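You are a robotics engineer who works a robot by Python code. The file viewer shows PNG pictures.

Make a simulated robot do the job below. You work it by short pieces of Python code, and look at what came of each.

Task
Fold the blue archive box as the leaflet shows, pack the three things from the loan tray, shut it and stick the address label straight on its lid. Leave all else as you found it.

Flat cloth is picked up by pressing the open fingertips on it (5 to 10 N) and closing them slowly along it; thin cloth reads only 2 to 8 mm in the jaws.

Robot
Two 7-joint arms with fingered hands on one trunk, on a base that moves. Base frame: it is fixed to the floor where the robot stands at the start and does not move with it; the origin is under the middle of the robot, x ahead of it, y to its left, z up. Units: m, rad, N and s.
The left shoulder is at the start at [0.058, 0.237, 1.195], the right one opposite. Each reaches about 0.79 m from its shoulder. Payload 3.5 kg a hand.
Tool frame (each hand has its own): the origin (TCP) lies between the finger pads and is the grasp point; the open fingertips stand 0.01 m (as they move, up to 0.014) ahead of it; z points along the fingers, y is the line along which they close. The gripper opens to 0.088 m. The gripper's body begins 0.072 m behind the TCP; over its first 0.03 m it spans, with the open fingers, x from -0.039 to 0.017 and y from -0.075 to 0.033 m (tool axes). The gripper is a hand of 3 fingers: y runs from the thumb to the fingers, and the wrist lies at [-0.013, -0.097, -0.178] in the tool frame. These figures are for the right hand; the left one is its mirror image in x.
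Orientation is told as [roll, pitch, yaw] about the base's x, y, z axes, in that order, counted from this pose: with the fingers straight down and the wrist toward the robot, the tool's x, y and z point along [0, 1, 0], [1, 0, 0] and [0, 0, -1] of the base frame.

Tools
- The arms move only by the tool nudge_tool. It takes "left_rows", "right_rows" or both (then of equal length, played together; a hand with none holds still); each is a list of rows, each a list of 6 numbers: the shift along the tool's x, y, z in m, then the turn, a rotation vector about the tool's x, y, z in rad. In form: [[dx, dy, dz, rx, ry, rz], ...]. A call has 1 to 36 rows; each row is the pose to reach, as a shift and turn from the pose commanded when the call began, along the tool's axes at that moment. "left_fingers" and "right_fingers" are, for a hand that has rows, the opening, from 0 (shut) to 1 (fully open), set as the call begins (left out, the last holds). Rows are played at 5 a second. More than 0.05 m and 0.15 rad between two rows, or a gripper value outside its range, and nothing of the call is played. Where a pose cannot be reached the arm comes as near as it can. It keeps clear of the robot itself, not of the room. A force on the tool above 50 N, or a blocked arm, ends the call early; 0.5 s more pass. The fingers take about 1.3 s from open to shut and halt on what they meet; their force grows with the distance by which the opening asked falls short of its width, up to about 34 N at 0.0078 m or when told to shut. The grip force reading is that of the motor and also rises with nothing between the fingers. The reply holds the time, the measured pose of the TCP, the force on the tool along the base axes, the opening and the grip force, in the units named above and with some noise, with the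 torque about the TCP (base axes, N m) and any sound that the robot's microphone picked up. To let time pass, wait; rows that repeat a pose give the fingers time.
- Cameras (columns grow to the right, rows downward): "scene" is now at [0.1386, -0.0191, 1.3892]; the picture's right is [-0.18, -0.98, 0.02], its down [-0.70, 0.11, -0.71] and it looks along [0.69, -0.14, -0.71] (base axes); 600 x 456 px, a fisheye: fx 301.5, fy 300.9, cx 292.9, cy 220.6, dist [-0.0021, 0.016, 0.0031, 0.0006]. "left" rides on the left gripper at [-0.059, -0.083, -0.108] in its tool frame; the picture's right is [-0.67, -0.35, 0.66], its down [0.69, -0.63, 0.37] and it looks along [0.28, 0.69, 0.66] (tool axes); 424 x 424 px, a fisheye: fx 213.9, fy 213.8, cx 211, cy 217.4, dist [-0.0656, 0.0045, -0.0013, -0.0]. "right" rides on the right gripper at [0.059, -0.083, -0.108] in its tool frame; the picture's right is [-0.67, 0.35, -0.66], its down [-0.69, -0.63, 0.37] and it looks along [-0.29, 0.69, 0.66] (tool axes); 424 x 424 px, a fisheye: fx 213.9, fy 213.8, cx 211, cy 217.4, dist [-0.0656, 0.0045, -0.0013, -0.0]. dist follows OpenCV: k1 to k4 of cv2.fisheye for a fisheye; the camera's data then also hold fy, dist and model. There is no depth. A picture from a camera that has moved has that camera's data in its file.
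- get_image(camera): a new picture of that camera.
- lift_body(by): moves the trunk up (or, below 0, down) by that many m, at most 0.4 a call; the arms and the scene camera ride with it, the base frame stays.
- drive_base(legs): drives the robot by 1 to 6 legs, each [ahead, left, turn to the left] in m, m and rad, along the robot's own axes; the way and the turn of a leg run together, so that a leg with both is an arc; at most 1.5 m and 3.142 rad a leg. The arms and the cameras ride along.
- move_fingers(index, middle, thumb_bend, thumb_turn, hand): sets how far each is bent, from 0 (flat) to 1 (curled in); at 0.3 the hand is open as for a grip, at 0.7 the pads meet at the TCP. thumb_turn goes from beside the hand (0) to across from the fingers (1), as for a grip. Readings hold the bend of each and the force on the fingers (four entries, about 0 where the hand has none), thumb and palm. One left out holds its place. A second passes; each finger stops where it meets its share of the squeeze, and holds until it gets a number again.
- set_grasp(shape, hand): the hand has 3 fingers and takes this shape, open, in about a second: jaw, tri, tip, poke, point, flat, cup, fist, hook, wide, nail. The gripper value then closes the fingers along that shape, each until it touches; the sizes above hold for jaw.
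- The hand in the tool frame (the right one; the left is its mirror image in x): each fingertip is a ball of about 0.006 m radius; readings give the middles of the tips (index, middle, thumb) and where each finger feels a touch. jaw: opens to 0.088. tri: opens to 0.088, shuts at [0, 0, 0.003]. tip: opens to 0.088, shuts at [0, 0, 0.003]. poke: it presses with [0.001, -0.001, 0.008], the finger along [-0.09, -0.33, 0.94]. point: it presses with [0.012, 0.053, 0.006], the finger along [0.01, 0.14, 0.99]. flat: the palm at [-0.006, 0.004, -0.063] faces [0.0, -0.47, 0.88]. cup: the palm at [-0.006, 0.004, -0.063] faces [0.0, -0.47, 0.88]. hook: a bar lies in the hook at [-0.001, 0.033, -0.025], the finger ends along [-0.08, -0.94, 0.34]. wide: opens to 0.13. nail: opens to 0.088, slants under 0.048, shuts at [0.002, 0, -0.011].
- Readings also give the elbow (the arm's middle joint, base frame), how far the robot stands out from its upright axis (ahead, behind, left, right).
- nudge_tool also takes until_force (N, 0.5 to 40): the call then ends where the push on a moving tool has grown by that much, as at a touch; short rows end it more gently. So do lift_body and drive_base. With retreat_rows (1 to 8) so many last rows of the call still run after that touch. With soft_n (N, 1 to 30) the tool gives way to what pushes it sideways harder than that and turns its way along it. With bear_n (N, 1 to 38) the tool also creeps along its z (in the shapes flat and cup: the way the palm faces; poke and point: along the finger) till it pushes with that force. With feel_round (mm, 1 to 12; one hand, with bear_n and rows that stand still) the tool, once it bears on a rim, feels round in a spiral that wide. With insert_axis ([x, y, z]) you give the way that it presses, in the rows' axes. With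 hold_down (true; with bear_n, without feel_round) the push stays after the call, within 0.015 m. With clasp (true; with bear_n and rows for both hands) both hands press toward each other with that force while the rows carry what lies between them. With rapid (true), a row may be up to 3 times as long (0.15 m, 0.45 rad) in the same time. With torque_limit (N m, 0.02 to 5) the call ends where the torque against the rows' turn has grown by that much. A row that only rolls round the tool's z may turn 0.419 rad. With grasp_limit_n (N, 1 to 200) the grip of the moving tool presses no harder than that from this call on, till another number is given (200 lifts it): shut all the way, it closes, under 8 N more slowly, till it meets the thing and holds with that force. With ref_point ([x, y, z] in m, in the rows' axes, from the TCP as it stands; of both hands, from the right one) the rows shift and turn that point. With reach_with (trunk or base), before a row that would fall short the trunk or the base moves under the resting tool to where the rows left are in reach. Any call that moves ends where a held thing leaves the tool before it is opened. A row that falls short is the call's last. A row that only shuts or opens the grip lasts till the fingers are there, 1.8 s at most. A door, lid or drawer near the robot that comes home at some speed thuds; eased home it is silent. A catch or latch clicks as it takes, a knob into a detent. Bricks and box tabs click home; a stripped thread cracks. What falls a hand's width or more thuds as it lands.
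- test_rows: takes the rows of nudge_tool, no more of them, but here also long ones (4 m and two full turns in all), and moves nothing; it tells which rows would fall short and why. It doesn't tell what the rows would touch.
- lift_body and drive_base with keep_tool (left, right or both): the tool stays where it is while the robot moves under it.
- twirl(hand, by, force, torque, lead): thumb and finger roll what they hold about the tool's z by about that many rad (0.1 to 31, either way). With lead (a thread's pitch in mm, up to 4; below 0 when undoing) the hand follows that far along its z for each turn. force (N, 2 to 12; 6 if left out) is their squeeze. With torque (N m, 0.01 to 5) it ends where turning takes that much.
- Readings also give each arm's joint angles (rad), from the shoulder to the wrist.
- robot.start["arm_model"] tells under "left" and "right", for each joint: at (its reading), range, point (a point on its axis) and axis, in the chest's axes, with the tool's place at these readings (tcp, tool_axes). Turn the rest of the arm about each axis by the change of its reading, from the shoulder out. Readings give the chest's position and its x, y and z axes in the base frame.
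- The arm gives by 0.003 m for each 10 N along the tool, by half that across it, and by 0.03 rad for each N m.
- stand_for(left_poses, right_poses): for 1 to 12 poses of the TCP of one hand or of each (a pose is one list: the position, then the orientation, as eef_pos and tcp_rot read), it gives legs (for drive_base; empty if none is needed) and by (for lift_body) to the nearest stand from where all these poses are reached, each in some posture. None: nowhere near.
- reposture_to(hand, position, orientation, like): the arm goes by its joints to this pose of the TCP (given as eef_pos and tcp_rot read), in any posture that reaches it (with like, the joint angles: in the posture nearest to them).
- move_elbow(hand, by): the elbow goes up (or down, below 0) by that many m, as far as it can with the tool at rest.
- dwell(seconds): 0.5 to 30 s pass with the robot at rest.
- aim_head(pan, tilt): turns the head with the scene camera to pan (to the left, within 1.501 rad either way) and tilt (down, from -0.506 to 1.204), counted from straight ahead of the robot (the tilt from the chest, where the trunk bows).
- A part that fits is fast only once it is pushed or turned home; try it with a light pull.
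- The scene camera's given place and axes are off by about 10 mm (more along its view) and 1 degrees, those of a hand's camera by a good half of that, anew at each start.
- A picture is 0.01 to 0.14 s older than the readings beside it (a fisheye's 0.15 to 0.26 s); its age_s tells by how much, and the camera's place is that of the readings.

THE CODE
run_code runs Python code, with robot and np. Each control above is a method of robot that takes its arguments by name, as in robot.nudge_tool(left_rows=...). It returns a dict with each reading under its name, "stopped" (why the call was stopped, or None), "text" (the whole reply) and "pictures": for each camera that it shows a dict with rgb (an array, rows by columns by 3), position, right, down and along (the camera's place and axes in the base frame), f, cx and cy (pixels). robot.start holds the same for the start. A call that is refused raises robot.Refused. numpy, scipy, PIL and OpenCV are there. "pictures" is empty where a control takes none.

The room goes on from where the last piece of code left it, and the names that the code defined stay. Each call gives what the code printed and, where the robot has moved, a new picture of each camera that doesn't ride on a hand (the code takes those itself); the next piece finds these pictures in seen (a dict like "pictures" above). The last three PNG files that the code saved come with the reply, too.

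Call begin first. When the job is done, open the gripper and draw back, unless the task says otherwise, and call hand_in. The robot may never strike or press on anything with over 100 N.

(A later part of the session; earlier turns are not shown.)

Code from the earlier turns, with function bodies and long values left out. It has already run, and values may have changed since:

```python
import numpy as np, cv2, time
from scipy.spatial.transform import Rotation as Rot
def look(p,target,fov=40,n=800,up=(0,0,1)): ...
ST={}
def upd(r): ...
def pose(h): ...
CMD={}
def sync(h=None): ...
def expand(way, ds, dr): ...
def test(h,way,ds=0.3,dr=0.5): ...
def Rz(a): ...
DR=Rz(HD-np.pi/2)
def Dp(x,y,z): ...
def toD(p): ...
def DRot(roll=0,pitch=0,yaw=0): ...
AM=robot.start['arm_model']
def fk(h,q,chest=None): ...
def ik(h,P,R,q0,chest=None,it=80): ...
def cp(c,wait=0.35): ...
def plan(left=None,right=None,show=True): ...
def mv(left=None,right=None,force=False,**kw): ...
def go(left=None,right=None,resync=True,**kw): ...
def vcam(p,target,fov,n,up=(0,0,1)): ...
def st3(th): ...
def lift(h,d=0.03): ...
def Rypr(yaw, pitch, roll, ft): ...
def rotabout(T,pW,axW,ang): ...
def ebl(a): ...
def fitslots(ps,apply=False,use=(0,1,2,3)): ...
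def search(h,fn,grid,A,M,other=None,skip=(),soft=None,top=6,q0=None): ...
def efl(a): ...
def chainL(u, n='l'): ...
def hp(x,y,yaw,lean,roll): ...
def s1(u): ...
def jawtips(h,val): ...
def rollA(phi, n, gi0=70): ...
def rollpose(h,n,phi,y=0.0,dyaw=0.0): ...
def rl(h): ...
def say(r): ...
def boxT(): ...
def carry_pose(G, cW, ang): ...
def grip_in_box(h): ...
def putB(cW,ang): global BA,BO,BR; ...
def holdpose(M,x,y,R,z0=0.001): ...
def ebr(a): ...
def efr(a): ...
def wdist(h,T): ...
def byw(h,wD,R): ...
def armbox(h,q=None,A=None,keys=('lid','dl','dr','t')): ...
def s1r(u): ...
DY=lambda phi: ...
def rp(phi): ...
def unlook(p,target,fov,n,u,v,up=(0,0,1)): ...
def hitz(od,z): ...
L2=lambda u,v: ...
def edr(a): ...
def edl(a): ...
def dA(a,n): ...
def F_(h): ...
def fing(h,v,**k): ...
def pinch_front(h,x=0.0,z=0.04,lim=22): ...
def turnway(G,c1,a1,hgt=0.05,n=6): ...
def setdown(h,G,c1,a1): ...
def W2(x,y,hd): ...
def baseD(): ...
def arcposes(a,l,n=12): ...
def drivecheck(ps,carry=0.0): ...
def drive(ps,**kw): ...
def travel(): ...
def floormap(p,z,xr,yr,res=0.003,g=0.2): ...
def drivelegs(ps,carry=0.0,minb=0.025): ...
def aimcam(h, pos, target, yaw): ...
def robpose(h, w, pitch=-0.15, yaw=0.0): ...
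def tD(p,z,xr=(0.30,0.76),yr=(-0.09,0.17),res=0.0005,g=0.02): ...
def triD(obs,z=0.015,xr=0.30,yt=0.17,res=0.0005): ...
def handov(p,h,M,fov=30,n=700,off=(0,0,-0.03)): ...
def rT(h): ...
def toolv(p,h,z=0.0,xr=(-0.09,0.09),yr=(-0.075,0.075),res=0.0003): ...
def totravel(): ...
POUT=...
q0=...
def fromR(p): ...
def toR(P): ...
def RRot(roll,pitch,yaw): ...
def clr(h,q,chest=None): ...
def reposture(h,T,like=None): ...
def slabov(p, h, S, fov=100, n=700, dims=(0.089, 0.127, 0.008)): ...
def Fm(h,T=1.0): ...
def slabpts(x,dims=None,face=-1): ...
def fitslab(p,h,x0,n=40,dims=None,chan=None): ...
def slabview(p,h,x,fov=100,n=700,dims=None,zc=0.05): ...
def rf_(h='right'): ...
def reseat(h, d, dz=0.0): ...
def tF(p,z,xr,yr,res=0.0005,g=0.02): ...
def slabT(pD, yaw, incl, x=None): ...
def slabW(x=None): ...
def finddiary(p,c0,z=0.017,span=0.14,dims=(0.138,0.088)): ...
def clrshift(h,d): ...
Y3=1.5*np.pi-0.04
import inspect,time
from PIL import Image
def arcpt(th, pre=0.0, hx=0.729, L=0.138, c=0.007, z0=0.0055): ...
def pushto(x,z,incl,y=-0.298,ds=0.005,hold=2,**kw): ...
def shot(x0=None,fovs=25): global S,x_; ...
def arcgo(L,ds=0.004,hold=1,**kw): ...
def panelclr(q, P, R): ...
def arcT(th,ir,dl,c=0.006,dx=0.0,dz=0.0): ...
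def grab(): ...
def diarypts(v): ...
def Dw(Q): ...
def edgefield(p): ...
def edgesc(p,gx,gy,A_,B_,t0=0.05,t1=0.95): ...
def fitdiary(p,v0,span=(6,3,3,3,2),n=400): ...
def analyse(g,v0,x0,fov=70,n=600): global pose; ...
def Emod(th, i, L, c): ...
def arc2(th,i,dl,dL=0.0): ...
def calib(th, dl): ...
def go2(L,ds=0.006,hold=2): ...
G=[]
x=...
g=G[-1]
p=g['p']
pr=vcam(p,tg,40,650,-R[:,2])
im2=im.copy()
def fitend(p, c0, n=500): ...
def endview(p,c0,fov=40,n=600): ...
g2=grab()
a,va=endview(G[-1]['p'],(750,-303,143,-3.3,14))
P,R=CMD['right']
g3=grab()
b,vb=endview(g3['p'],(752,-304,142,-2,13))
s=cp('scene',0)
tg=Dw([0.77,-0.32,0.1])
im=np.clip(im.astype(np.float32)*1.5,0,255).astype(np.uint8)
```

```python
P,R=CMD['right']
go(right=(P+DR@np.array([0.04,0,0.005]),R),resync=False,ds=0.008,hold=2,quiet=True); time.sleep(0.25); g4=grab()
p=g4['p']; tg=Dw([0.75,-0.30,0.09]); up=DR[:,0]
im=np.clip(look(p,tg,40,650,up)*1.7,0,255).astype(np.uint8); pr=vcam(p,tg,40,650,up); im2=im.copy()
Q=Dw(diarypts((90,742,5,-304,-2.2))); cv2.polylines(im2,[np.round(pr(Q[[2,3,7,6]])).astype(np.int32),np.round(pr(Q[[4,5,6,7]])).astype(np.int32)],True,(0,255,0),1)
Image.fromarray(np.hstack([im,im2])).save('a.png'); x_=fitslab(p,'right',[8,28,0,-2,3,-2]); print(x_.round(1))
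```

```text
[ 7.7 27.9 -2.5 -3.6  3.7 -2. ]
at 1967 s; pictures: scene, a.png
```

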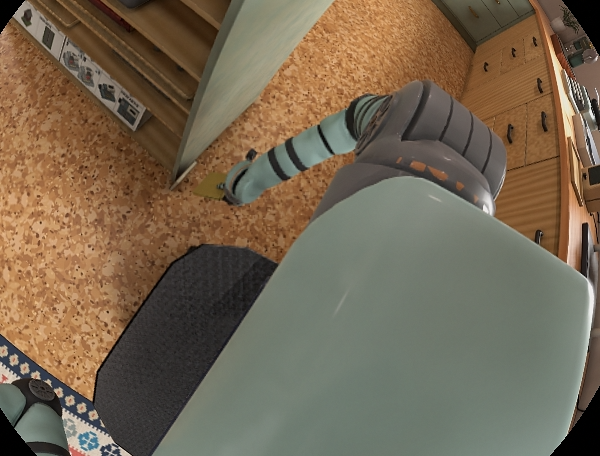

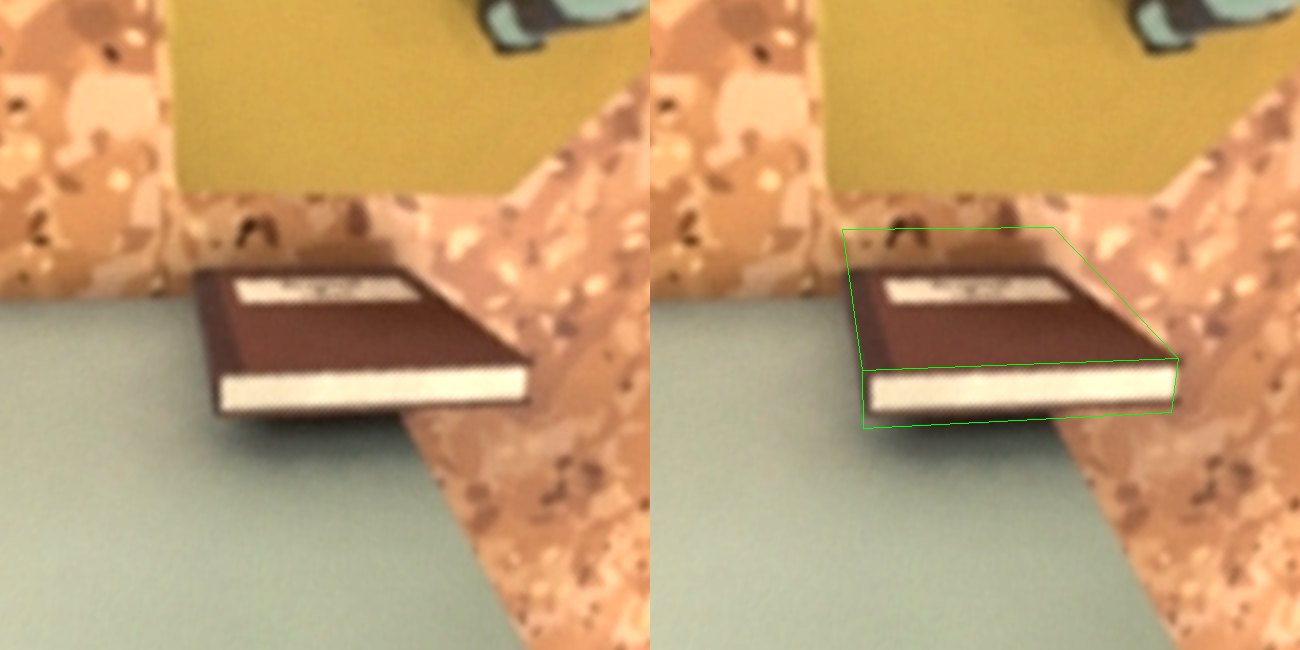

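```python
E=slabW(x_); print(E.round(4)); P,R=CMD['right']; e=E.mean(0)
go(right=(P+DR@np.array([0.765-e[0],0,0.122-e[2]]),R),resync=False,ds=0.008,quiet=True)
r=go(right=(P+DR@np.array([0.739-e[0],0,0.122-e[2]]),R),resync=False,ds=0.003,hold=2,quiet=True,until_force=3); print(r['stopped']); time.sleep(0.25); g5=grab(); print(g5['F'].round(1),clr('right',ST['right_joint angles'])['table'])
go(right=(P+DR@np.array([0.752-e[0],0,0.122-e[2]]),R),resync=False,ds=0.0015,quiet=True)
go(right=(P+DR@np.array([0.0,0,0.0]),R),resync=False,ds=0.008,hold=2,quiet=True); time.sleep(0.25); g6=grab()
ims=[]
for g in (g5,g6):
    p=g['p']; tg=Dw([0.75,-0.30,0.09]); up=DR[:,0]
    im=np.clip(look(p,tg,40,650,up)*1.7,0,255).astype(np.uint8); pr=vcam(p,tg,40,650,up)
    Q=Dw(diarypts((90,728,5,-304,-2.6))); cv2.polylines(im,[np.round(pr(Q[[2,3,7,6]])).astype(np.int32),np.round(pr(Q[[4,5,6,7]])).astype(np.int32)],True,(0,255,0),1); ims.append(im)
Image.fromarray(np.hstack(ims)).save('a.png')
```

```text
[[ 0.8061 -0.2541  0.1272]
 [ 0.8002 -0.3428  0.1318]]
None
[-0.  -0.4  0.7] 0.0368023500748972
at 1977 s; pictures: scene, a.png
```

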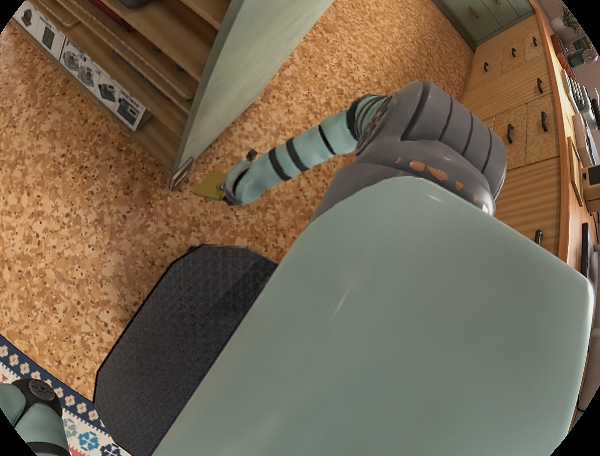

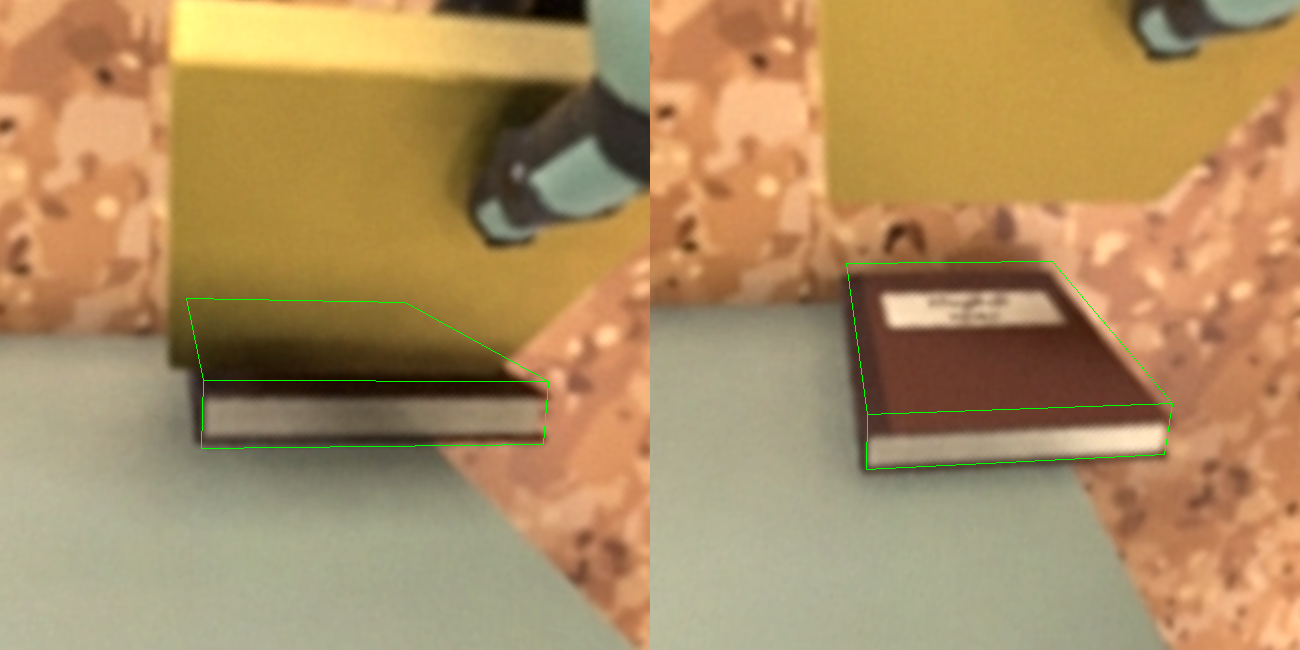

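```python
QLOW=np.array(ST['right_joint angles']); 
SX=x_.copy()
mv(right=[(CMD['right'][0]+DR@np.array([0.04,0,0.02]),CMD['right'][1]),(Dp(0.94,-0.31,0.33-0.885),DRot(0,0.25,Y3))],resync=False,ds=0.02,quiet=True)
print(toD(pose('right')[0]).round(3),toD(pose('left')[0]).round(3))
r=upd(robot.lift_body(by=0.25)); print(r['stopped'],ST['trunk travel left (down, up)'] if 'trunk travel left (down, up)' in ST else '')
print(toD(pose('right')[0]).round(3),toD(pose('left')[0]).round(3),clr('right',ST['right_joint angles']),clr('left',ST['left_joint angles'])); rf_()
```

```text
[ 0.94  -0.309 -0.557] [ 0.511 -0.859 -0.137]
None [-0.25, 0.204]
[ 0.942 -0.309 -0.305] [ 0.51  -0.86   0.112] {'leaflet': np.float64(0.15800065162379912), 'holder': np.float64(1.0798991973166687), 'table': np.float64(0.10835406094606173)} {'leaflet': np.float64(0.5204707525794606), 'holder': np.float64(0.9673824113773941), 'table': np.float64(0.5004833505262287)}
[[0.0029, 0.0087, 0.0036], [-0.0106, 0.0055, 0.0021], [0.0038, -0.0098, 0.0016]] [0.65, 0.71, 0.67, 1.0] [11.9  4.7 16.3] 0.0031 19.8
at 1985 s; pictures: scene
```

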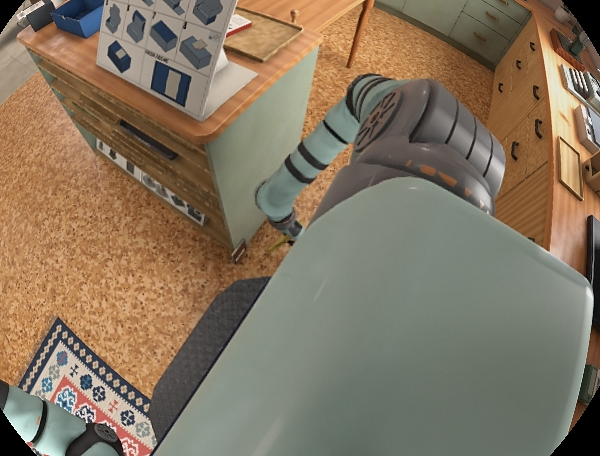

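```python
upd(robot.aim_head(pan=-0.6,tilt=0.75)); time.sleep(0.3); s=cp('scene',0); p=cp('right',0)
x_=fitslab(p,'right',SX); print(x_.round(1)); rf_()
a=slabview(p,'right',x_,fov=100,n=600); b=np.asarray(tD(s,0.0,(0.0,0.9),(-0.45,0.3),0.00125,0.1))
Image.fromarray(a).save('a.png'); Image.fromarray(b).save('b.png')
```

```text
[ 9.7 26.5  3.4 -2.9 -0.5 -2.3]
[[0.0097, 0.0056, 0.004], [-0.009, 0.0083, 0.0029], [-0.0001, -0.0107, 0.0025]] [0.68, 0.68, 0.66, 1.0] [10.5  8.  18.4] 0.003 19.9
at 1989 s; pictures: scene, a.png, b.png
```

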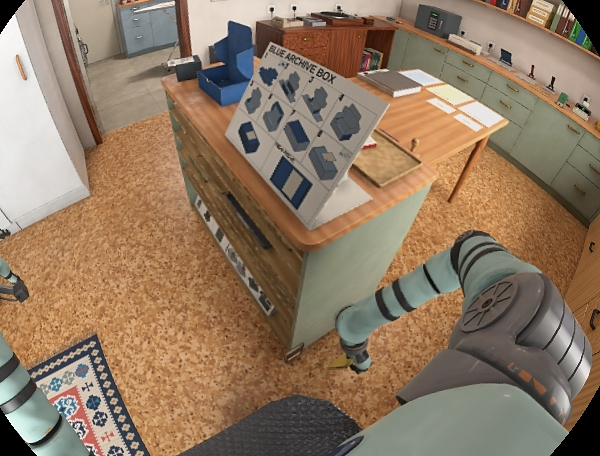

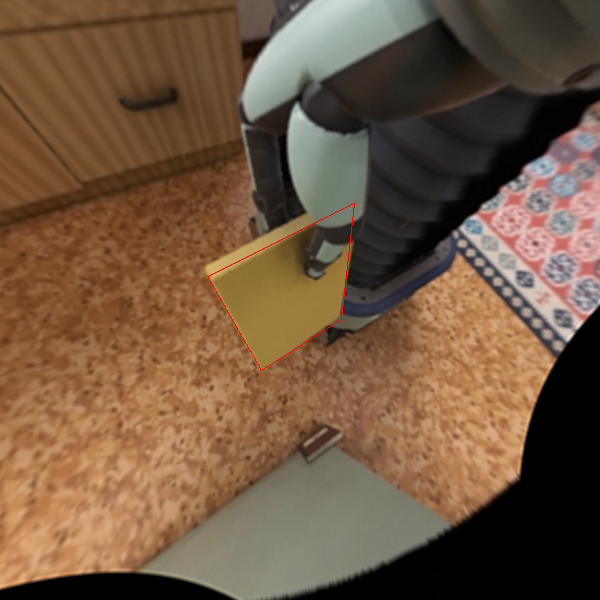

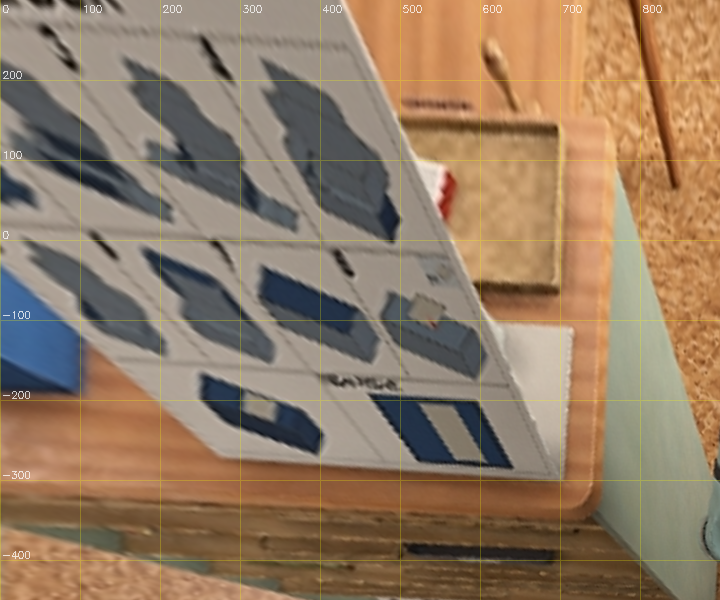

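```python
import re
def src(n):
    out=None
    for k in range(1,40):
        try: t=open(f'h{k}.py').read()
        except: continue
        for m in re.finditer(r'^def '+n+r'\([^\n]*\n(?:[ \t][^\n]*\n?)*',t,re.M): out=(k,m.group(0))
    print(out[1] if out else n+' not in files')
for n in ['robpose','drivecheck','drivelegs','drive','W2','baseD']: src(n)
print([np.round(p,3).tolist() for p in POUT]); print(baseD(), toR(pose('right')[0]),toR(pose('left')[0]))
```

```text
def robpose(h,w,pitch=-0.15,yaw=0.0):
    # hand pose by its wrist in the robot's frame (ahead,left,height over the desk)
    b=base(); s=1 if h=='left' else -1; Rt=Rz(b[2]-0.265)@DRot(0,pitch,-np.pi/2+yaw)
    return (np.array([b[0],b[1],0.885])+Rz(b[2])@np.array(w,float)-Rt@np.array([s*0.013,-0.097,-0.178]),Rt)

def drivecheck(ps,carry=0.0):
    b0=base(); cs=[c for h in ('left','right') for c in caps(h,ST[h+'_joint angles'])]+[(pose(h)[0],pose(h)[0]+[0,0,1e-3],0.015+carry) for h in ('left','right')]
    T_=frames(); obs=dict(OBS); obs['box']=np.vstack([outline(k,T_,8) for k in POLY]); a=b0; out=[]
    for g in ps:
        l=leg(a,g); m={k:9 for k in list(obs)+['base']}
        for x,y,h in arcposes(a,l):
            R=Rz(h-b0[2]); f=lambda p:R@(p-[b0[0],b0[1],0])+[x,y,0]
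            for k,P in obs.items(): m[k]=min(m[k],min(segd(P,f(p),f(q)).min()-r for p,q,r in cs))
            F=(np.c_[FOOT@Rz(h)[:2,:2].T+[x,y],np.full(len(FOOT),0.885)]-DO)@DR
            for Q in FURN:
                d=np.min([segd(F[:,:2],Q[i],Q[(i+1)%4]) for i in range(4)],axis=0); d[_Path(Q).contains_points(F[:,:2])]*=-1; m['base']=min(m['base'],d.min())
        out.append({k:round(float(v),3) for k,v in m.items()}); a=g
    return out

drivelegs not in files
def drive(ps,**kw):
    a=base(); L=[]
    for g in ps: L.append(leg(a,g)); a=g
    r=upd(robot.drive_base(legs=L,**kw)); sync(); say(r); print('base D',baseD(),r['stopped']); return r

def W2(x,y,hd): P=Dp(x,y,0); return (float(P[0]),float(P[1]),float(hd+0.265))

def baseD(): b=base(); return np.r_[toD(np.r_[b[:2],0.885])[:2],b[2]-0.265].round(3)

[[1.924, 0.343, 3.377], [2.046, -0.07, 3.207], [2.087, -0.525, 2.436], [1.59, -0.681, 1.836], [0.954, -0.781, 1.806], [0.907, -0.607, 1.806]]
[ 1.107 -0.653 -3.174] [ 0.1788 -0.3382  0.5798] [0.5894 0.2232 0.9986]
at 1989 s; pictures: none, as the robot has not moved
```

```python
r=upd(robot.lift_body(by=0.204)); sync(); print(r['stopped'],toD(pose('right')[0]).round(3),toD(pose('left')[0]).round(3))
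PT=robpose('right',(0.30,-0.22,0.47),-0.1); print(toD(PT[0]))
Yt=baseD()[2]-np.pi/2
for sg in (1,-1):
    d=(Yt-Y3)%(2*np.pi); d=d if sg>0 else d-2*np.pi
    W=[(Dp(0.94,-0.35,0.05),DRot(0,0.2,Y3+d*0.2)),(Dp(0.90,-0.42,0.15),DRot(0,0.1,Y3+d*0.45)),(Dp(0.82,-0.44,0.24),DRot(0,0,Y3+d*0.75)),PT]
    print(sg,round(d,2)); plan(right=W,left=[robpose('left',(0.31,0.24,0.55),-0.9)]*4)
```

```text
None [ 0.94  -0.31  -0.103] [ 0.512 -0.858  0.317]
[ 0.6995 -0.4331  0.3026]
1 3.15
left {'ik': 0.0, 'leaflet': 0.602, 'holder': 1.024, 'table': 0.582} q [ 0.68  0.    0.22  2.29  0.49 -1.67  0.44] elbow [ 0.91 -0.72  0.28]
right {'ik': 0.098, 'leaflet': 0.137, 'holder': 0.999, 'table': 0.127} q [ 2.18  0.6  -2.53  2.47  0.85 -1.49 -2.96] elbow [ 0.85 -0.24  0.69]
arm-arm 0.26
-1 -3.13
left {'ik': 0.0, 'leaflet': 0.602, 'holder': 1.024, 'table': 0.582} q [ 0.68  0.    0.22  2.29  0.49 -1.67  0.44] elbow [ 0.91 -0.72  0.28]
right {'ik': 0.003, 'leaflet': 0.145, 'holder': 0.955, 'table': 0.135} q [ 0.41  0.45 -0.18  2.32  1.22 -2.4   1.44] elbow [ 0.97 -0.14  0.26]
arm-arm 0.302
at 1994 s; pictures: scene
```

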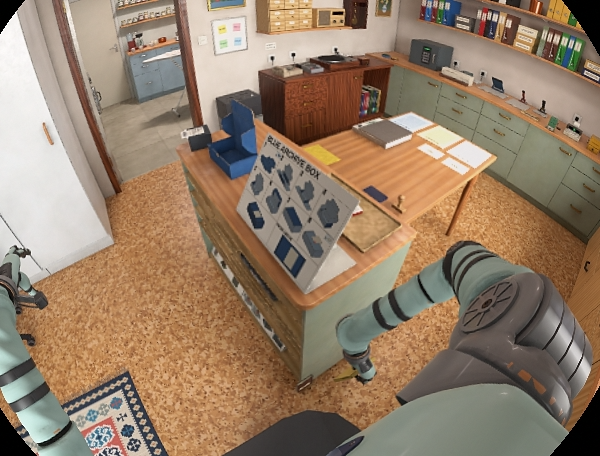

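```python
PT=robpose('right',(0.30,-0.22,0.41),-0.15); d=(Yt-Y3)%(2*np.pi)-2*np.pi
W=[(Dp(0.94,-0.35,0.03),DRot(0,0.2,Y3+d*0.2)),(Dp(0.90,-0.42,0.12),DRot(0,0.1,Y3+d*0.45)),(Dp(0.82,-0.44,0.19),DRot(0,0,Y3+d*0.75)),PT]
L=robpose('left',(0.31,0.24,0.55),-0.9); Pl,Rl=pose('left')
WL=[(Pl+(L[0]-Pl)*f,Rl) for f in (0.25,0.5,0.75)]+[L]
mv(right=W,left=WL,ds=0.03,dr=0.12,quiet=True); rf_()
print(ST['right_joint angles'],np.round(toD(np.array(ST['right_elbow'])),2))
ps=[W2(1.05,-0.88,2.45),W2(0.6,-0.92,np.pi/2),W2(0.0,-0.88,np.pi/2-0.03),W2(-0.03,-0.68,np.pi/2-0.03)]
for o in drivecheck(ps,0.11): print(o)
```

```text
[[0.0043, 0.0062, 0.0031], [-0.0094, 0.0068, 0.0029], [0.0011, -0.0107, 0.0025]] [0.69, 0.7, 0.66, 1.0] [13.   5.4 18.6] 0.004 19.7
[0.611, 1.047, -0.777, 2.293, 0.97, -1.696, 1.712] [ 0.96 -0.17  0.39]
{'leaflet': 0.111, 'holder': 0.839, 'box': 0.544, 'base': 0.147}
{'leaflet': 0.169, 'holder': 0.635, 'box': 0.395, 'base': 0.287}
{'leaflet': 0.168, 'holder': 0.336, 'box': 0.223, 'base': 0.283}
{'leaflet': 0.026, 'holder': 0.26, 'box': 0.069, 'base': 0.084}
at 2003 s; pictures: scene
```

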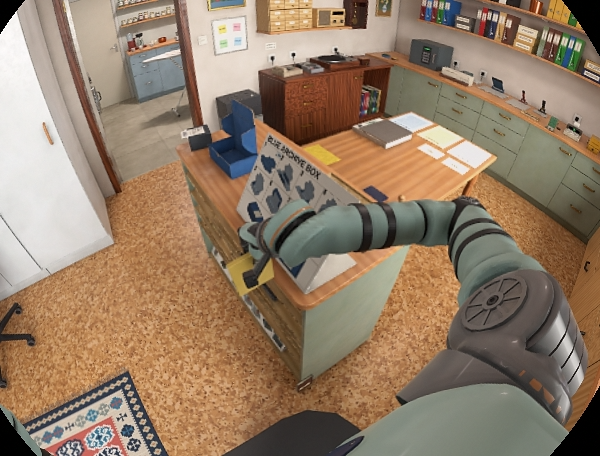

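```python
ps=[W2(1.05,-0.88,2.45),W2(0.6,-0.92,np.pi/2),W2(-0.04,-0.90,np.pi/2-0.03),W2(-0.04,-0.78,np.pi/2-0.03)]
r=drive(ps); rf_()
upd(robot.aim_head(pan=-0.15,tilt=0.7)); time.sleep(0.3); s=cp('scene',0); p=cp('right',0)
x_=fitslab(p,'right',SX); print(x_.round(1))
a=slabview(p,'right',x_,fov=100,n=600); b=np.asarray(tD(s,0.0,(-0.4,0.4),(-0.45,0.15),0.001,0.05))
Image.fromarray(np.hstack([a,b])).save('a.png')
```

```text
base D [-0.043 -0.811  1.579] None
[[0.0047, 0.0058, 0.0035], [-0.0101, 0.0065, 0.003], [0.0011, -0.0107, 0.0025]] [0.68, 0.69, 0.66, 1.0] [12.7  5.7 18.5] 0.0027 19.7
[ 9.3 26.9  6.  -5.3  1.3 -3.1]
at 2016 s; pictures: scene, a.png
```

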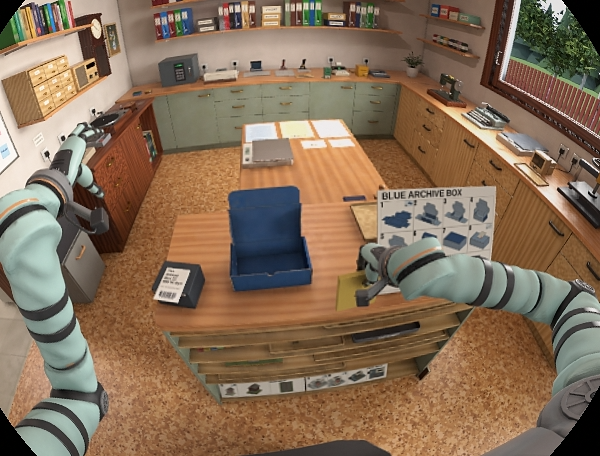

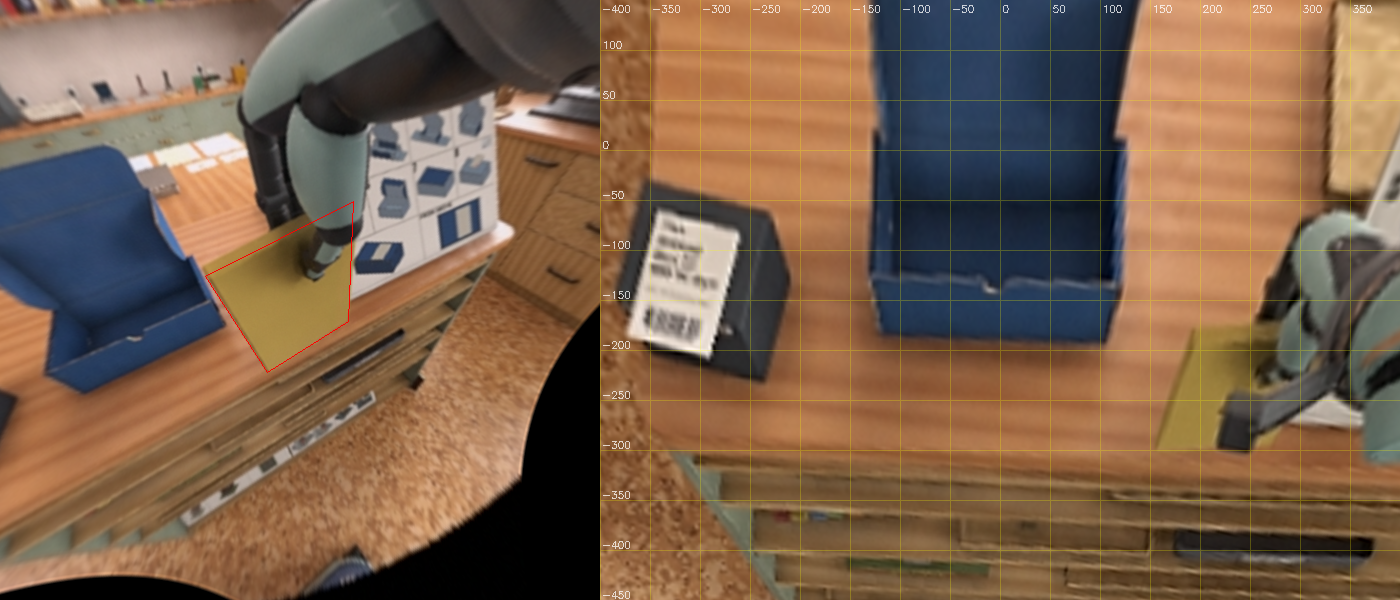

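```python
SX=x_.copy(); Rs=Rot.from_euler('xyz',np.radians([SX[2],SX[3],SX[4]])).as_matrix()
RH=DRot(0,-np.pi/2+0.04,-0.035)@Rs.T
W=[(Dp(0.155,-0.35,0.19),DRot(0,-0.5,-0.035)),(Dp(0.16,-0.335,0.11),DRot(0,-1.0,-0.035)),(Dp(0.165,-0.325,0.04),RH)]
plan(right=W)
mv(right=W,ds=0.02,dr=0.1,quiet=True,hold=1); time.sleep(0.3); p=cp('right',0); s=cp('scene',0)
x_=fitslab(p,'right',SX); print(x_.round(1)); print((slabW(x_)-[0,0,0.885]).round(3))
a=slabview(p,'right',x_,fov=100,n=600); b=np.asarray(tD(p,0.0,(0.0,0.3),(-0.42,-0.12),0.0005,0.02))
Image.fromarray(np.hstack([a,b])).save('a.png')
```

```text
right {'ik': 0.102, 'leaflet': 0.187, 'holder': 0.378, 'table': 0.129} q [ 0.28  0.43 -1.07  0.96 -1.44 -1.64  2.96] elbow [ 0.32 -0.57  0.23]
arm-arm 0.341
right {'ik': 0.102, 'leaflet': 0.187, 'holder': 0.378, 'table': 0.129} q [ 0.28  0.43 -1.07  0.96 -1.44 -1.64  2.96] elbow [ 0.32 -0.57  0.23]
arm-arm 0.341
Traceback (most recent call last):
  File "code269", line 5, in <module>
    mv(right=W,ds=0.02,dr=0.1,quiet=True,hold=1); time.sleep(0.3); p=cp('right',0); s=cp('scene',0)
    ~~^^^^^^^^^^^^^^^^^^^^^^^^^^^^^^^^^^^^^^^^^^
RuntimeError: plan check failed
at 2016 s; pictures: none, as the robot has not moved
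```

```python
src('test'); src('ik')
print(test(right=W))
q0=np.array(ST['right_joint angles']); print(q0)
rs=np.random.RandomState(0); sols=[]
for k in range(40):
    q,e=ik('right',W[-1][0],W[-1][1],q0+rs.uniform(-1,1,7)*[0.6,0.8,1.0,0.3,1,1,1.5])
    if e<0.002: sols.append(np.r_[q,toD(fk('right',q)[2][3])])
for s_ in sorted(sols,key=lambda s:s[-1])[::3]: print(s_.round(2))
```

```text
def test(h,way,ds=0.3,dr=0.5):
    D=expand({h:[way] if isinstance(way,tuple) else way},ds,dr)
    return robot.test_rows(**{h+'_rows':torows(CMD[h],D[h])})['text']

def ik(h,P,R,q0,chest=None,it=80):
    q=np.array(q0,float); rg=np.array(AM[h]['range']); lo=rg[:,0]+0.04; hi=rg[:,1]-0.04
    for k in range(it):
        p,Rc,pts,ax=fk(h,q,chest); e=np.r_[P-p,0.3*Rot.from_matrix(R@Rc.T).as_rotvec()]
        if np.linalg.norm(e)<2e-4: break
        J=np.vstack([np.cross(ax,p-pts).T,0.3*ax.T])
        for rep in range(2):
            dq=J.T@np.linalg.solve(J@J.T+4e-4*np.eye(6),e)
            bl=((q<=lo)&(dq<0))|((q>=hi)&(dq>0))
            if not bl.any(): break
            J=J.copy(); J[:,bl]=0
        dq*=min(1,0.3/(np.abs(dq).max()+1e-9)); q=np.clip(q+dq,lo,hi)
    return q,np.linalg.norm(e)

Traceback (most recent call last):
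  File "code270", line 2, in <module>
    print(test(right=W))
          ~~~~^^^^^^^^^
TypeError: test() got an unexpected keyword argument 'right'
at 2016 s; pictures: none, as the robot has not moved
```

```python
print(test('right',W,0.03,0.14)[:600])
q0=np.array(ST['right_joint angles']); print(q0, np.round(AM['right']['range'],2).tolist())
rs=np.random.RandomState(0); sols=[]
for k in range(40):
    q,e=ik('right',W[-1][0],W[-1][1],q0+rs.uniform(-1,1,7)*[0.6,0.8,1.0,0.3,1,1,1.5])
    if e<0.002: sols.append(np.r_[q,toD(fk('right',q)[2][3])])
for s_ in sorted(sols,key=lambda s:s[-1])[::2]: print(s_.round(2))
```

```text
right hand would fall short: row 10, 11, 12 (row 10: joint 7 at its end (1 is at the shoulder); short by 0.008 m and 0.07 rad; the last pose is in reach with the trunk moved by -0.1 m; with reach_with the robot looks for a place from which the rows are in reach)
right fingertips at the last pose, as now bent (base frame): [[1.008, -0.22, 0.932], [1.023, -0.217, 0.934], [1.013, -0.22, 0.915]]
[ 0.609  1.047 -0.777  2.293  0.967 -1.691  1.707] [[-1.15, 2.97], [-0.4, 2.57], [-2.57, 2.57], [0.03, 2.51], [-2.86, 2.86], [-2.86, 2.86], [-3.0, 3.0]]
at 2018 s; pictures: scene
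```

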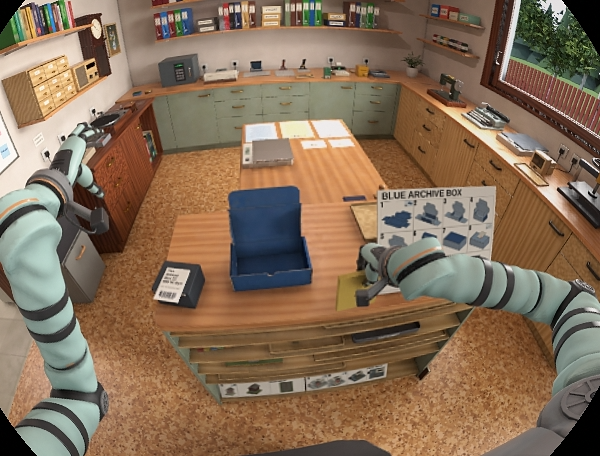

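```python
r=upd(robot.lift_body(by=-0.14,keep_tool='right')); sync(); print(r['stopped'],toD(pose('right')[0]).round(3),toD(pose('left')[0]).round(3),ST['right_joint angles'])
plan(right=W); print(test('right',W,0.03,0.14)[:300])
```

```text
None [ 0.163 -0.384  0.251] [-0.275 -0.302  0.377] [0.986, 1.218, -0.604, 2.409, 1.578, -1.977, 1.887]
right {'ik': 0.013, 'leaflet': 0.164, 'holder': 0.375, 'table': 0.093} q [ 0.29  0.57 -0.92  1.34 -1.57 -1.58  2.96] elbow [ 0.36 -0.56  0.1 ]
arm-arm 0.287
every row is in reach
right fingertips at the last pose, as now bent (base frame): [[1.008, -0.218, 0.931], [1.023, -0.216, 0.932], [1.013, -0.218, 0.914]]
at 2023 s; pictures: scene
```

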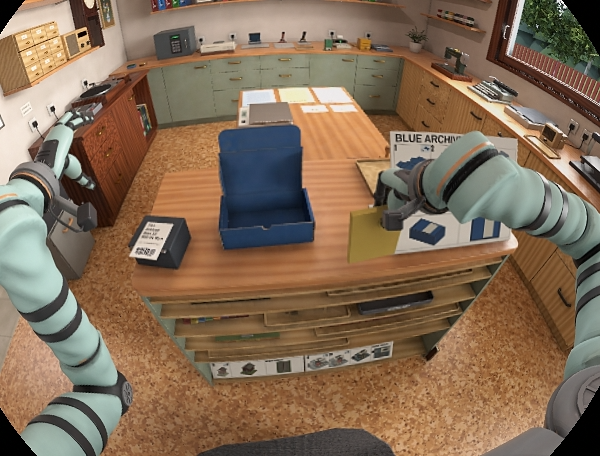

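```python
q0=np.array(ST['right_joint angles'])
for dz in (0,0.06,0.12):
  for yaw in (-0.3,-0.035,0.25,0.5):
    q=q0.copy(); em=0; up=np.array([0,0,dz])
    Wk=[(Dp(0.155,-0.35,0.19)+up,DRot(0,-0.5,yaw*0.4)),(Dp(0.16,-0.335,0.11)+up,DRot(0,-1.0,yaw*0.8)),(Dp(0.165,-0.325,0.0)+up,DRot(0,-np.pi/2+0.04,yaw)@Rs.T)]
    for P,R in expand({'right':Wk},0.03,0.12)['right']:
        q,e=ik('right',P,R,q); em=max(em,e)
    print(dz,yaw,round(em,3),q.round(2))
```

```text
0 -0.3 0.008 [ 0.27  0.32 -0.79  1.06 -1.57 -1.74  2.96]
0 -0.035 0.041 [ 0.35  0.58 -1.09  1.25 -1.38 -1.71  2.96]
0 0.25 0.087 [ 0.36  0.75 -1.13  1.37 -1.47 -1.53  2.96]
0 0.5 0.0 [ 0.29  0.16  0.09  0.76 -0.91  1.74  0.04]
0.06 -0.3 0.0 [ 0.56  0.61 -1.35  1.36 -0.82 -2.16  2.94]
0.06 -0.035 0.003 [ 0.29  0.59 -0.91  1.38 -1.57 -1.56  2.96]
0.06 0.25 0.061 [ 0.38  0.84 -1.12  1.52 -1.44 -1.51  2.96]
0.06 0.5 0.0 [ 0.15  0.19  0.04  1.18 -0.74  1.39  0.27]
0.12 -0.3 0.0 [ 0.49  0.7  -1.17  1.63 -1.01 -1.92  2.65]
0.12 -0.035 0.002 [ 0.03 -0.32  0.33  1.62 -0.95  1.02  0.21]
0.12 0.25 0.0 [ 0.03  0.01  0.13  1.56 -0.74  1.01  0.35]
0.12 0.5 0.0 [ 0.09  0.29 -0.06  1.46 -0.52  1.11  0.37]
at 2023 s; pictures: none, as the robot has not moved
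```

```python
mv(right=(Dp(0.15,-0.36,0.19),DRot(0,-0.4,-0.1)),ds=0.02,dr=0.1,quiet=True)
r=upd(robot.lift_body(by=-0.07,keep_tool='right')); sync(); print(r['stopped'],toD(pose('right')[0]).round(3),toD(pose('left')[0]).round(3),ST['right_joint angles'])
RH=DRot(0,-np.pi/2+0.04,-0.25)@Rs.T
W=[(Dp(0.145,-0.34,0.11),DRot(0,-1.0,-0.2)),(Dp(0.145,-0.328,0.035),RH)]
plan(right=W); print(test('right',W+[(Dp(0.145,-0.328,0.0),RH)],0.03,0.14)[:100])
mv(right=W,ds=0.02,dr=0.1,quiet=True,hold=1); time.sleep(0.3); p=cp('right',0); s=cp('scene',0); print(ST['right_joint angles'])
x_=fitslab(p,'right',SX); print(x_.round(1)); print((slabW(x_)-[0,0,0.885]).round(3))
a=slabview(p,'right',x_,fov=100,n=600); b=np.asarray(tD(p,0.0,(0.0,0.3),(-0.42,-0.12),0.0005,0.02))
Image.fromarray(np.hstack([a,b])).save('a.png')
```

```text
None [ 0.151 -0.361  0.19 ] [-0.276 -0.302  0.306] [0.789, 0.723, -0.321, 2.517, 1.405, -2.642, 2.026]
right {'ik': 0.014, 'leaflet': 0.186, 'holder': 0.337, 'table': 0.09} q [-0.03 -0.18 -0.02  1.62 -0.28  0.95 -0.49] elbow [ 0.17 -0.66 -0.01]
arm-arm 0.261
right hand would fall short: row 1, 2, 3, 4, 5, 6, 7, 8, 9, 10, 11, 12 (row 1: joint 4 at its end (1
right {'ik': 0.014, 'leaflet': 0.186, 'holder': 0.337, 'table': 0.09} q [-0.03 -0.18 -0.02  1.62 -0.28  0.95 -0.49] elbow [ 0.17 -0.66 -0.01]
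arm-arm 0.261
Traceback (most recent call last):
  File "code274", line 6, in <module>
    mv(right=W,ds=0.02,dr=0.1,quiet=True,hold=1); time.sleep(0.3); p=cp('right',0); s=cp('scene',0); print(ST['right_joint angles'])
    ~~^^^^^^^^^^^^^^^^^^^^^^^^^^^^^^^^^^^^^^^^^^
RuntimeError: plan check failed
at 2029 s; pictures: scene
```

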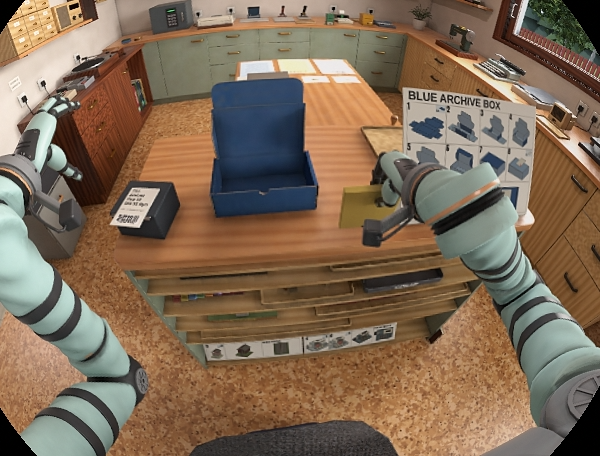

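```python
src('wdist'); pts=fk('right',np.array(ST['right_joint angles']))[2]; print([toD(p).round(3).tolist() for p in pts])
for w in [pose('right')]+W: print(toD(w[0]).round(3), toD(w[0]+w[1]@np.array([-0.013,-0.097,-0.178])).round(3), wdist('right',*w) if True else 0)
print(test('right',W,0.03,0.14)[:500])
```

```text
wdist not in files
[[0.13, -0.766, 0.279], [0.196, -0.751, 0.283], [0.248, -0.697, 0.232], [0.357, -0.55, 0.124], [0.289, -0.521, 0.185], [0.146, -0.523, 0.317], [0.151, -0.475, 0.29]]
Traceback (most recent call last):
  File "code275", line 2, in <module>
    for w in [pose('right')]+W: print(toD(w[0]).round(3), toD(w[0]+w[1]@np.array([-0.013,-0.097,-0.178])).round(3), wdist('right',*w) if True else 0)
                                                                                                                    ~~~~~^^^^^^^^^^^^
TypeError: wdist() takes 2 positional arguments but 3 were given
at 2029 s; pictures: none, as the robot has not moved
```

```python
for yaw in (-0.25,-0.035,0.15):
    RH=DRot(0,-np.pi/2+0.04,yaw)@Rs.T
    W=[(Dp(0.15,-0.32,0.18),DRot(0,-0.45,-0.1)),(Dp(0.148,-0.31,0.12),DRot(0,-0.8,(yaw-0.1)/2)),(Dp(0.145,-0.32,0.07),DRot(0,-1.25,yaw)),(Dp(0.145,-0.328,0.035),RH)]
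    plan(right=W); print(yaw,test('right',W+[(Dp(0.145,-0.328,0.0),RH)],0.03,0.14).split('\n')[0][:300])
```

```text
right {'ik': 0.0, 'leaflet': 0.186, 'holder': 0.324, 'table': 0.09} q [ 0.46  0.67 -1.12  1.65 -1.15 -1.85  2.63] elbow [ 0.38 -0.51  0.05]
arm-arm 0.264
-0.25 every row is in reach
right {'ik': 0.0, 'leaflet': 0.173, 'holder': 0.355, 'table': 0.09} q [ 0.35  0.71 -0.97  1.66 -1.45 -1.56  2.75] elbow [ 0.39 -0.54  0.05]
arm-arm 0.264
-0.035 every row is in reach
right {'ik': 0.0, 'leaflet': 0.157, 'holder': 0.37, 'table': 0.086} q [ 0.26  0.7  -0.79  1.64 -1.76 -1.32  2.96] elbow [ 0.4  -0.56  0.04]
arm-arm 0.264
0.15 every row is in reach
at 2031 s; pictures: scene
```

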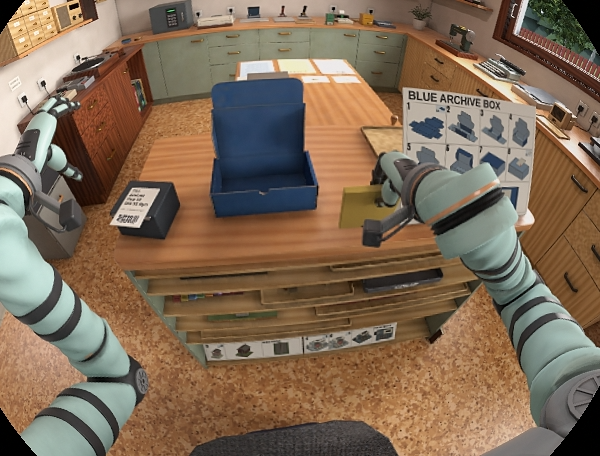

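```python
yaw=-0.12; RH=DRot(0,-np.pi/2+0.04,yaw)@Rs.T
W=[(Dp(0.155,-0.32,0.18),DRot(0,-0.45,-0.1)),(Dp(0.16,-0.315,0.12),DRot(0,-0.8,(yaw-0.1)/2)),(Dp(0.165,-0.325,0.07),DRot(0,-1.25,yaw)),(Dp(0.165,-0.33,0.035),RH)]
mv(right=W,ds=0.02,dr=0.1,quiet=True,hold=1); time.sleep(0.3); p=cp('right',0); s=cp('scene',0); print(ST['right_joint angles'])
x_=fitslab(p,'right',SX); print(x_.round(1)); print((slabW(x_)-[0,0,0.885]).round(3))
a=slabview(p,'right',x_,fov=100,n=600); b=np.asarray(tD(s,0.0,(0.0,0.3),(-0.42,-0.12),0.0005,0.02))
Image.fromarray(np.hstack([a,b])).save('a.png')
```

```text
[0.37, 0.744, -1.014, 1.682, -1.325, -1.674, 2.724]
[ 9.5 27.2  2.2 -8.   4.3 -4.6]
[[ 0.127 -0.219  0.031]
 [ 0.215 -0.233  0.026]]
at 2037 s; pictures: scene, a.png
```

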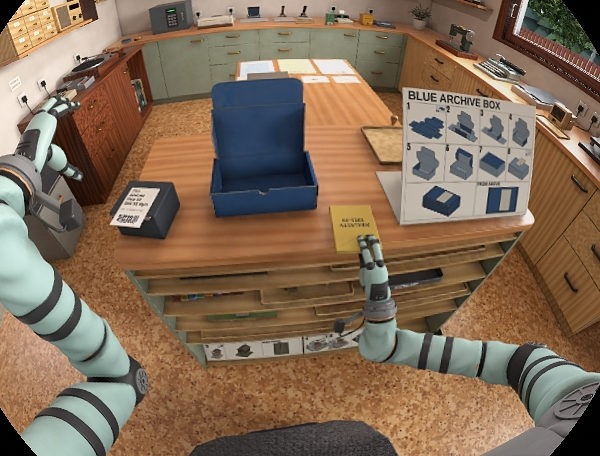

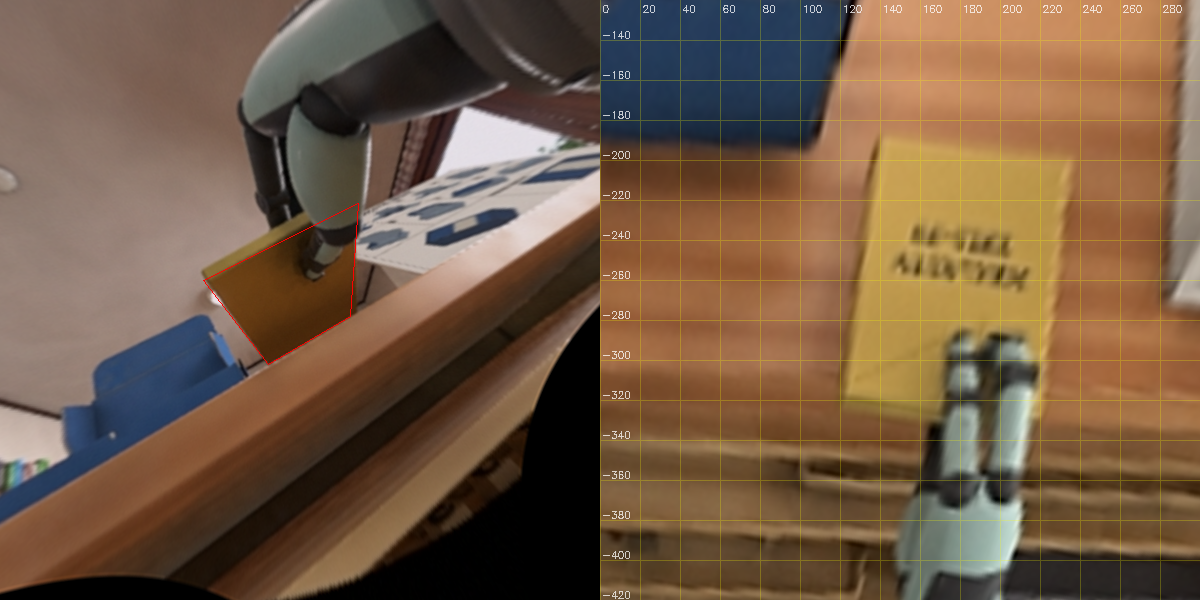

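```python
r=go(right=(Dp(0.165,-0.33,0.014),RH),resync=False,ds=0.005,quiet=True,until_force=3); print(r['stopped'])
r=go(right=(Dp(0.165,-0.33,0.0),RH),resync=False,ds=0.002,quiet=True,until_force=2.5,hold=1); print(r['stopped'],toD(pose('right')[0]).round(4),ST['right_ft_force']); rf_()
time.sleep(0.3); p=cp('right',0); s=cp('scene',0); x_=fitslab(p,'right',x_); print(x_.round(1))
a=slabview(p,'right',x_,fov=60,n=600,zc=0.0); b=np.asarray(tD(s,0.004,(0.0,0.3),(-0.42,-0.12),0.0005,0.02))
Image.fromarray(np.hstack([a,b])).save('a.png')
```

```text
None
stopped in row 5 (right hand): the force on the tool changed by as much as was asked; the commanded pose now lies on the row's line, as far along as the tool got [ 0.1631 -0.3293  0.0088] [-0.4, 0.0, -0.5]
[[0.0089, 0.0051, 0.0026], [-0.0089, 0.0067, 0.0031], [0.0007, -0.0106, 0.0022]] [0.7, 0.7, 0.66, 1.0] [12.8  6.5 19.6] 0.0032 19.9
[ 8.7 24.8  3.8 -8.   1.4 -1.1]
at 2043 s; pictures: scene, a.png
```

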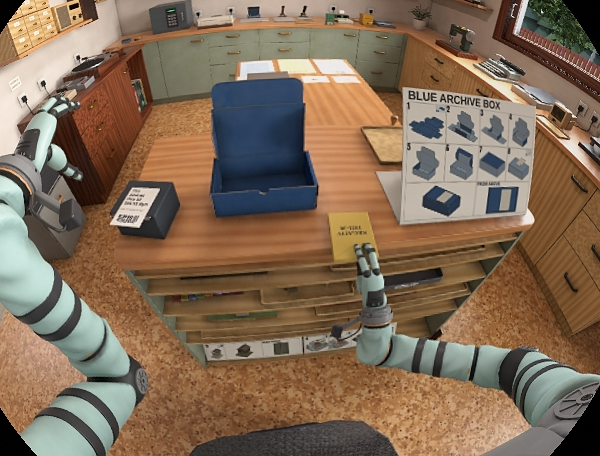

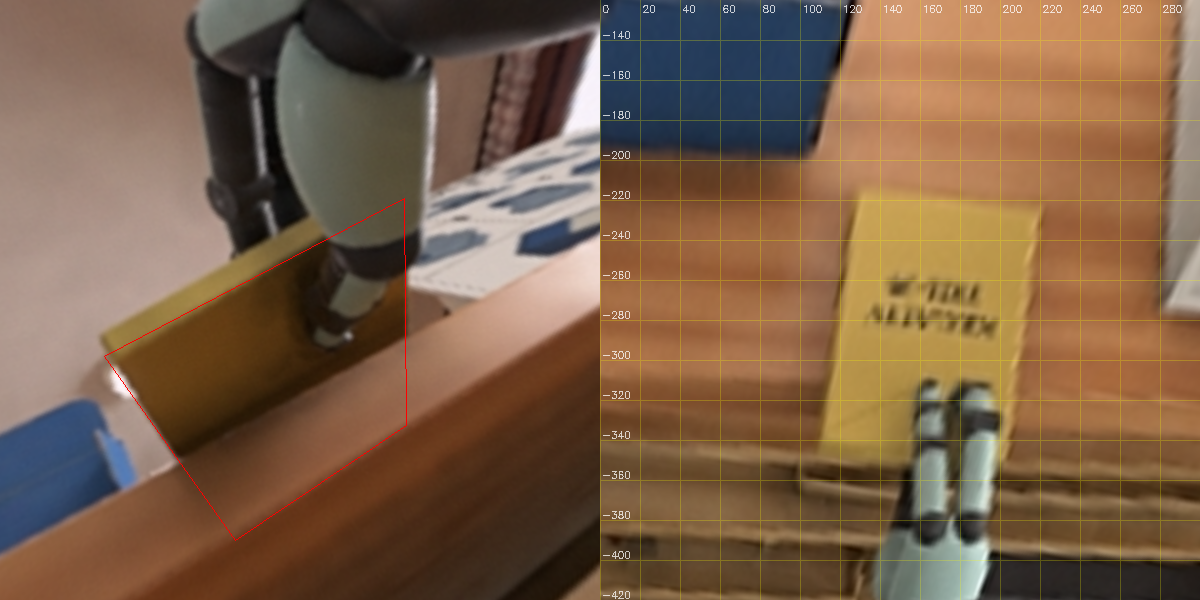

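```python
P,R=CMD['right']
r=go(right=(P+DR@np.array([0,0.012,-0.001]),R),resync=False,ds=0.002,quiet=True,until_force=4); print(r['stopped'],toD(pose('right')[0]).round(4))
if r['stopped']: go(right=(CMD['right'][0]+DR@np.array([0,-0.002,0]),R),resync=False,quiet=True)
fing('right',0.14,hold=4,quiet=True); rf_(); fing('right',0.35,hold=3,quiet=True)
P,R=CMD['right']; go(right=(P+DR@np.array([-0.005,-0.05,0.0]),R),resync=False,ds=0.01,quiet=True); time.sleep(0.3)
s=cp('scene',0); b=np.asarray(tD(s,0.008,(0.0,0.3),(-0.42,-0.12),0.0005,0.02)); Image.fromarray(b).save('a.png'); print(ST.get('heard'))
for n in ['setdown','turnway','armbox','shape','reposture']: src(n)
```

```text
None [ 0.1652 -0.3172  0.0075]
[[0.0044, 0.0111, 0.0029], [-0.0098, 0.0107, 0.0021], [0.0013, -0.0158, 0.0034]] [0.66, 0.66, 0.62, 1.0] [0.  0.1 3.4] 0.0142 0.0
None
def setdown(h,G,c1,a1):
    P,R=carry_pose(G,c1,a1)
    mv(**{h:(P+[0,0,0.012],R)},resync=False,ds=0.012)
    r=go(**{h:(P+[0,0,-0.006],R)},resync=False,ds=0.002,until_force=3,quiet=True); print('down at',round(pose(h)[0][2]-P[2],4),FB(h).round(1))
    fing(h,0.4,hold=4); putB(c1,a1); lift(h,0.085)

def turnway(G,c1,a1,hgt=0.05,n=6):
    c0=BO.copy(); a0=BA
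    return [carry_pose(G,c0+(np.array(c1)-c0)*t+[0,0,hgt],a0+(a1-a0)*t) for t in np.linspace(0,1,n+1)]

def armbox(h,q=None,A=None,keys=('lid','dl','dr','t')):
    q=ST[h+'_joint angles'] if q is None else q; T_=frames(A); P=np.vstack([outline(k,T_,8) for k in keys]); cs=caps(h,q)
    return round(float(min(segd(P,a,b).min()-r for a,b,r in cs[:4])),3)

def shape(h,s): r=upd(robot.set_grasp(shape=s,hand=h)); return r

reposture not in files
at 2052 s; pictures: scene, a.png
```

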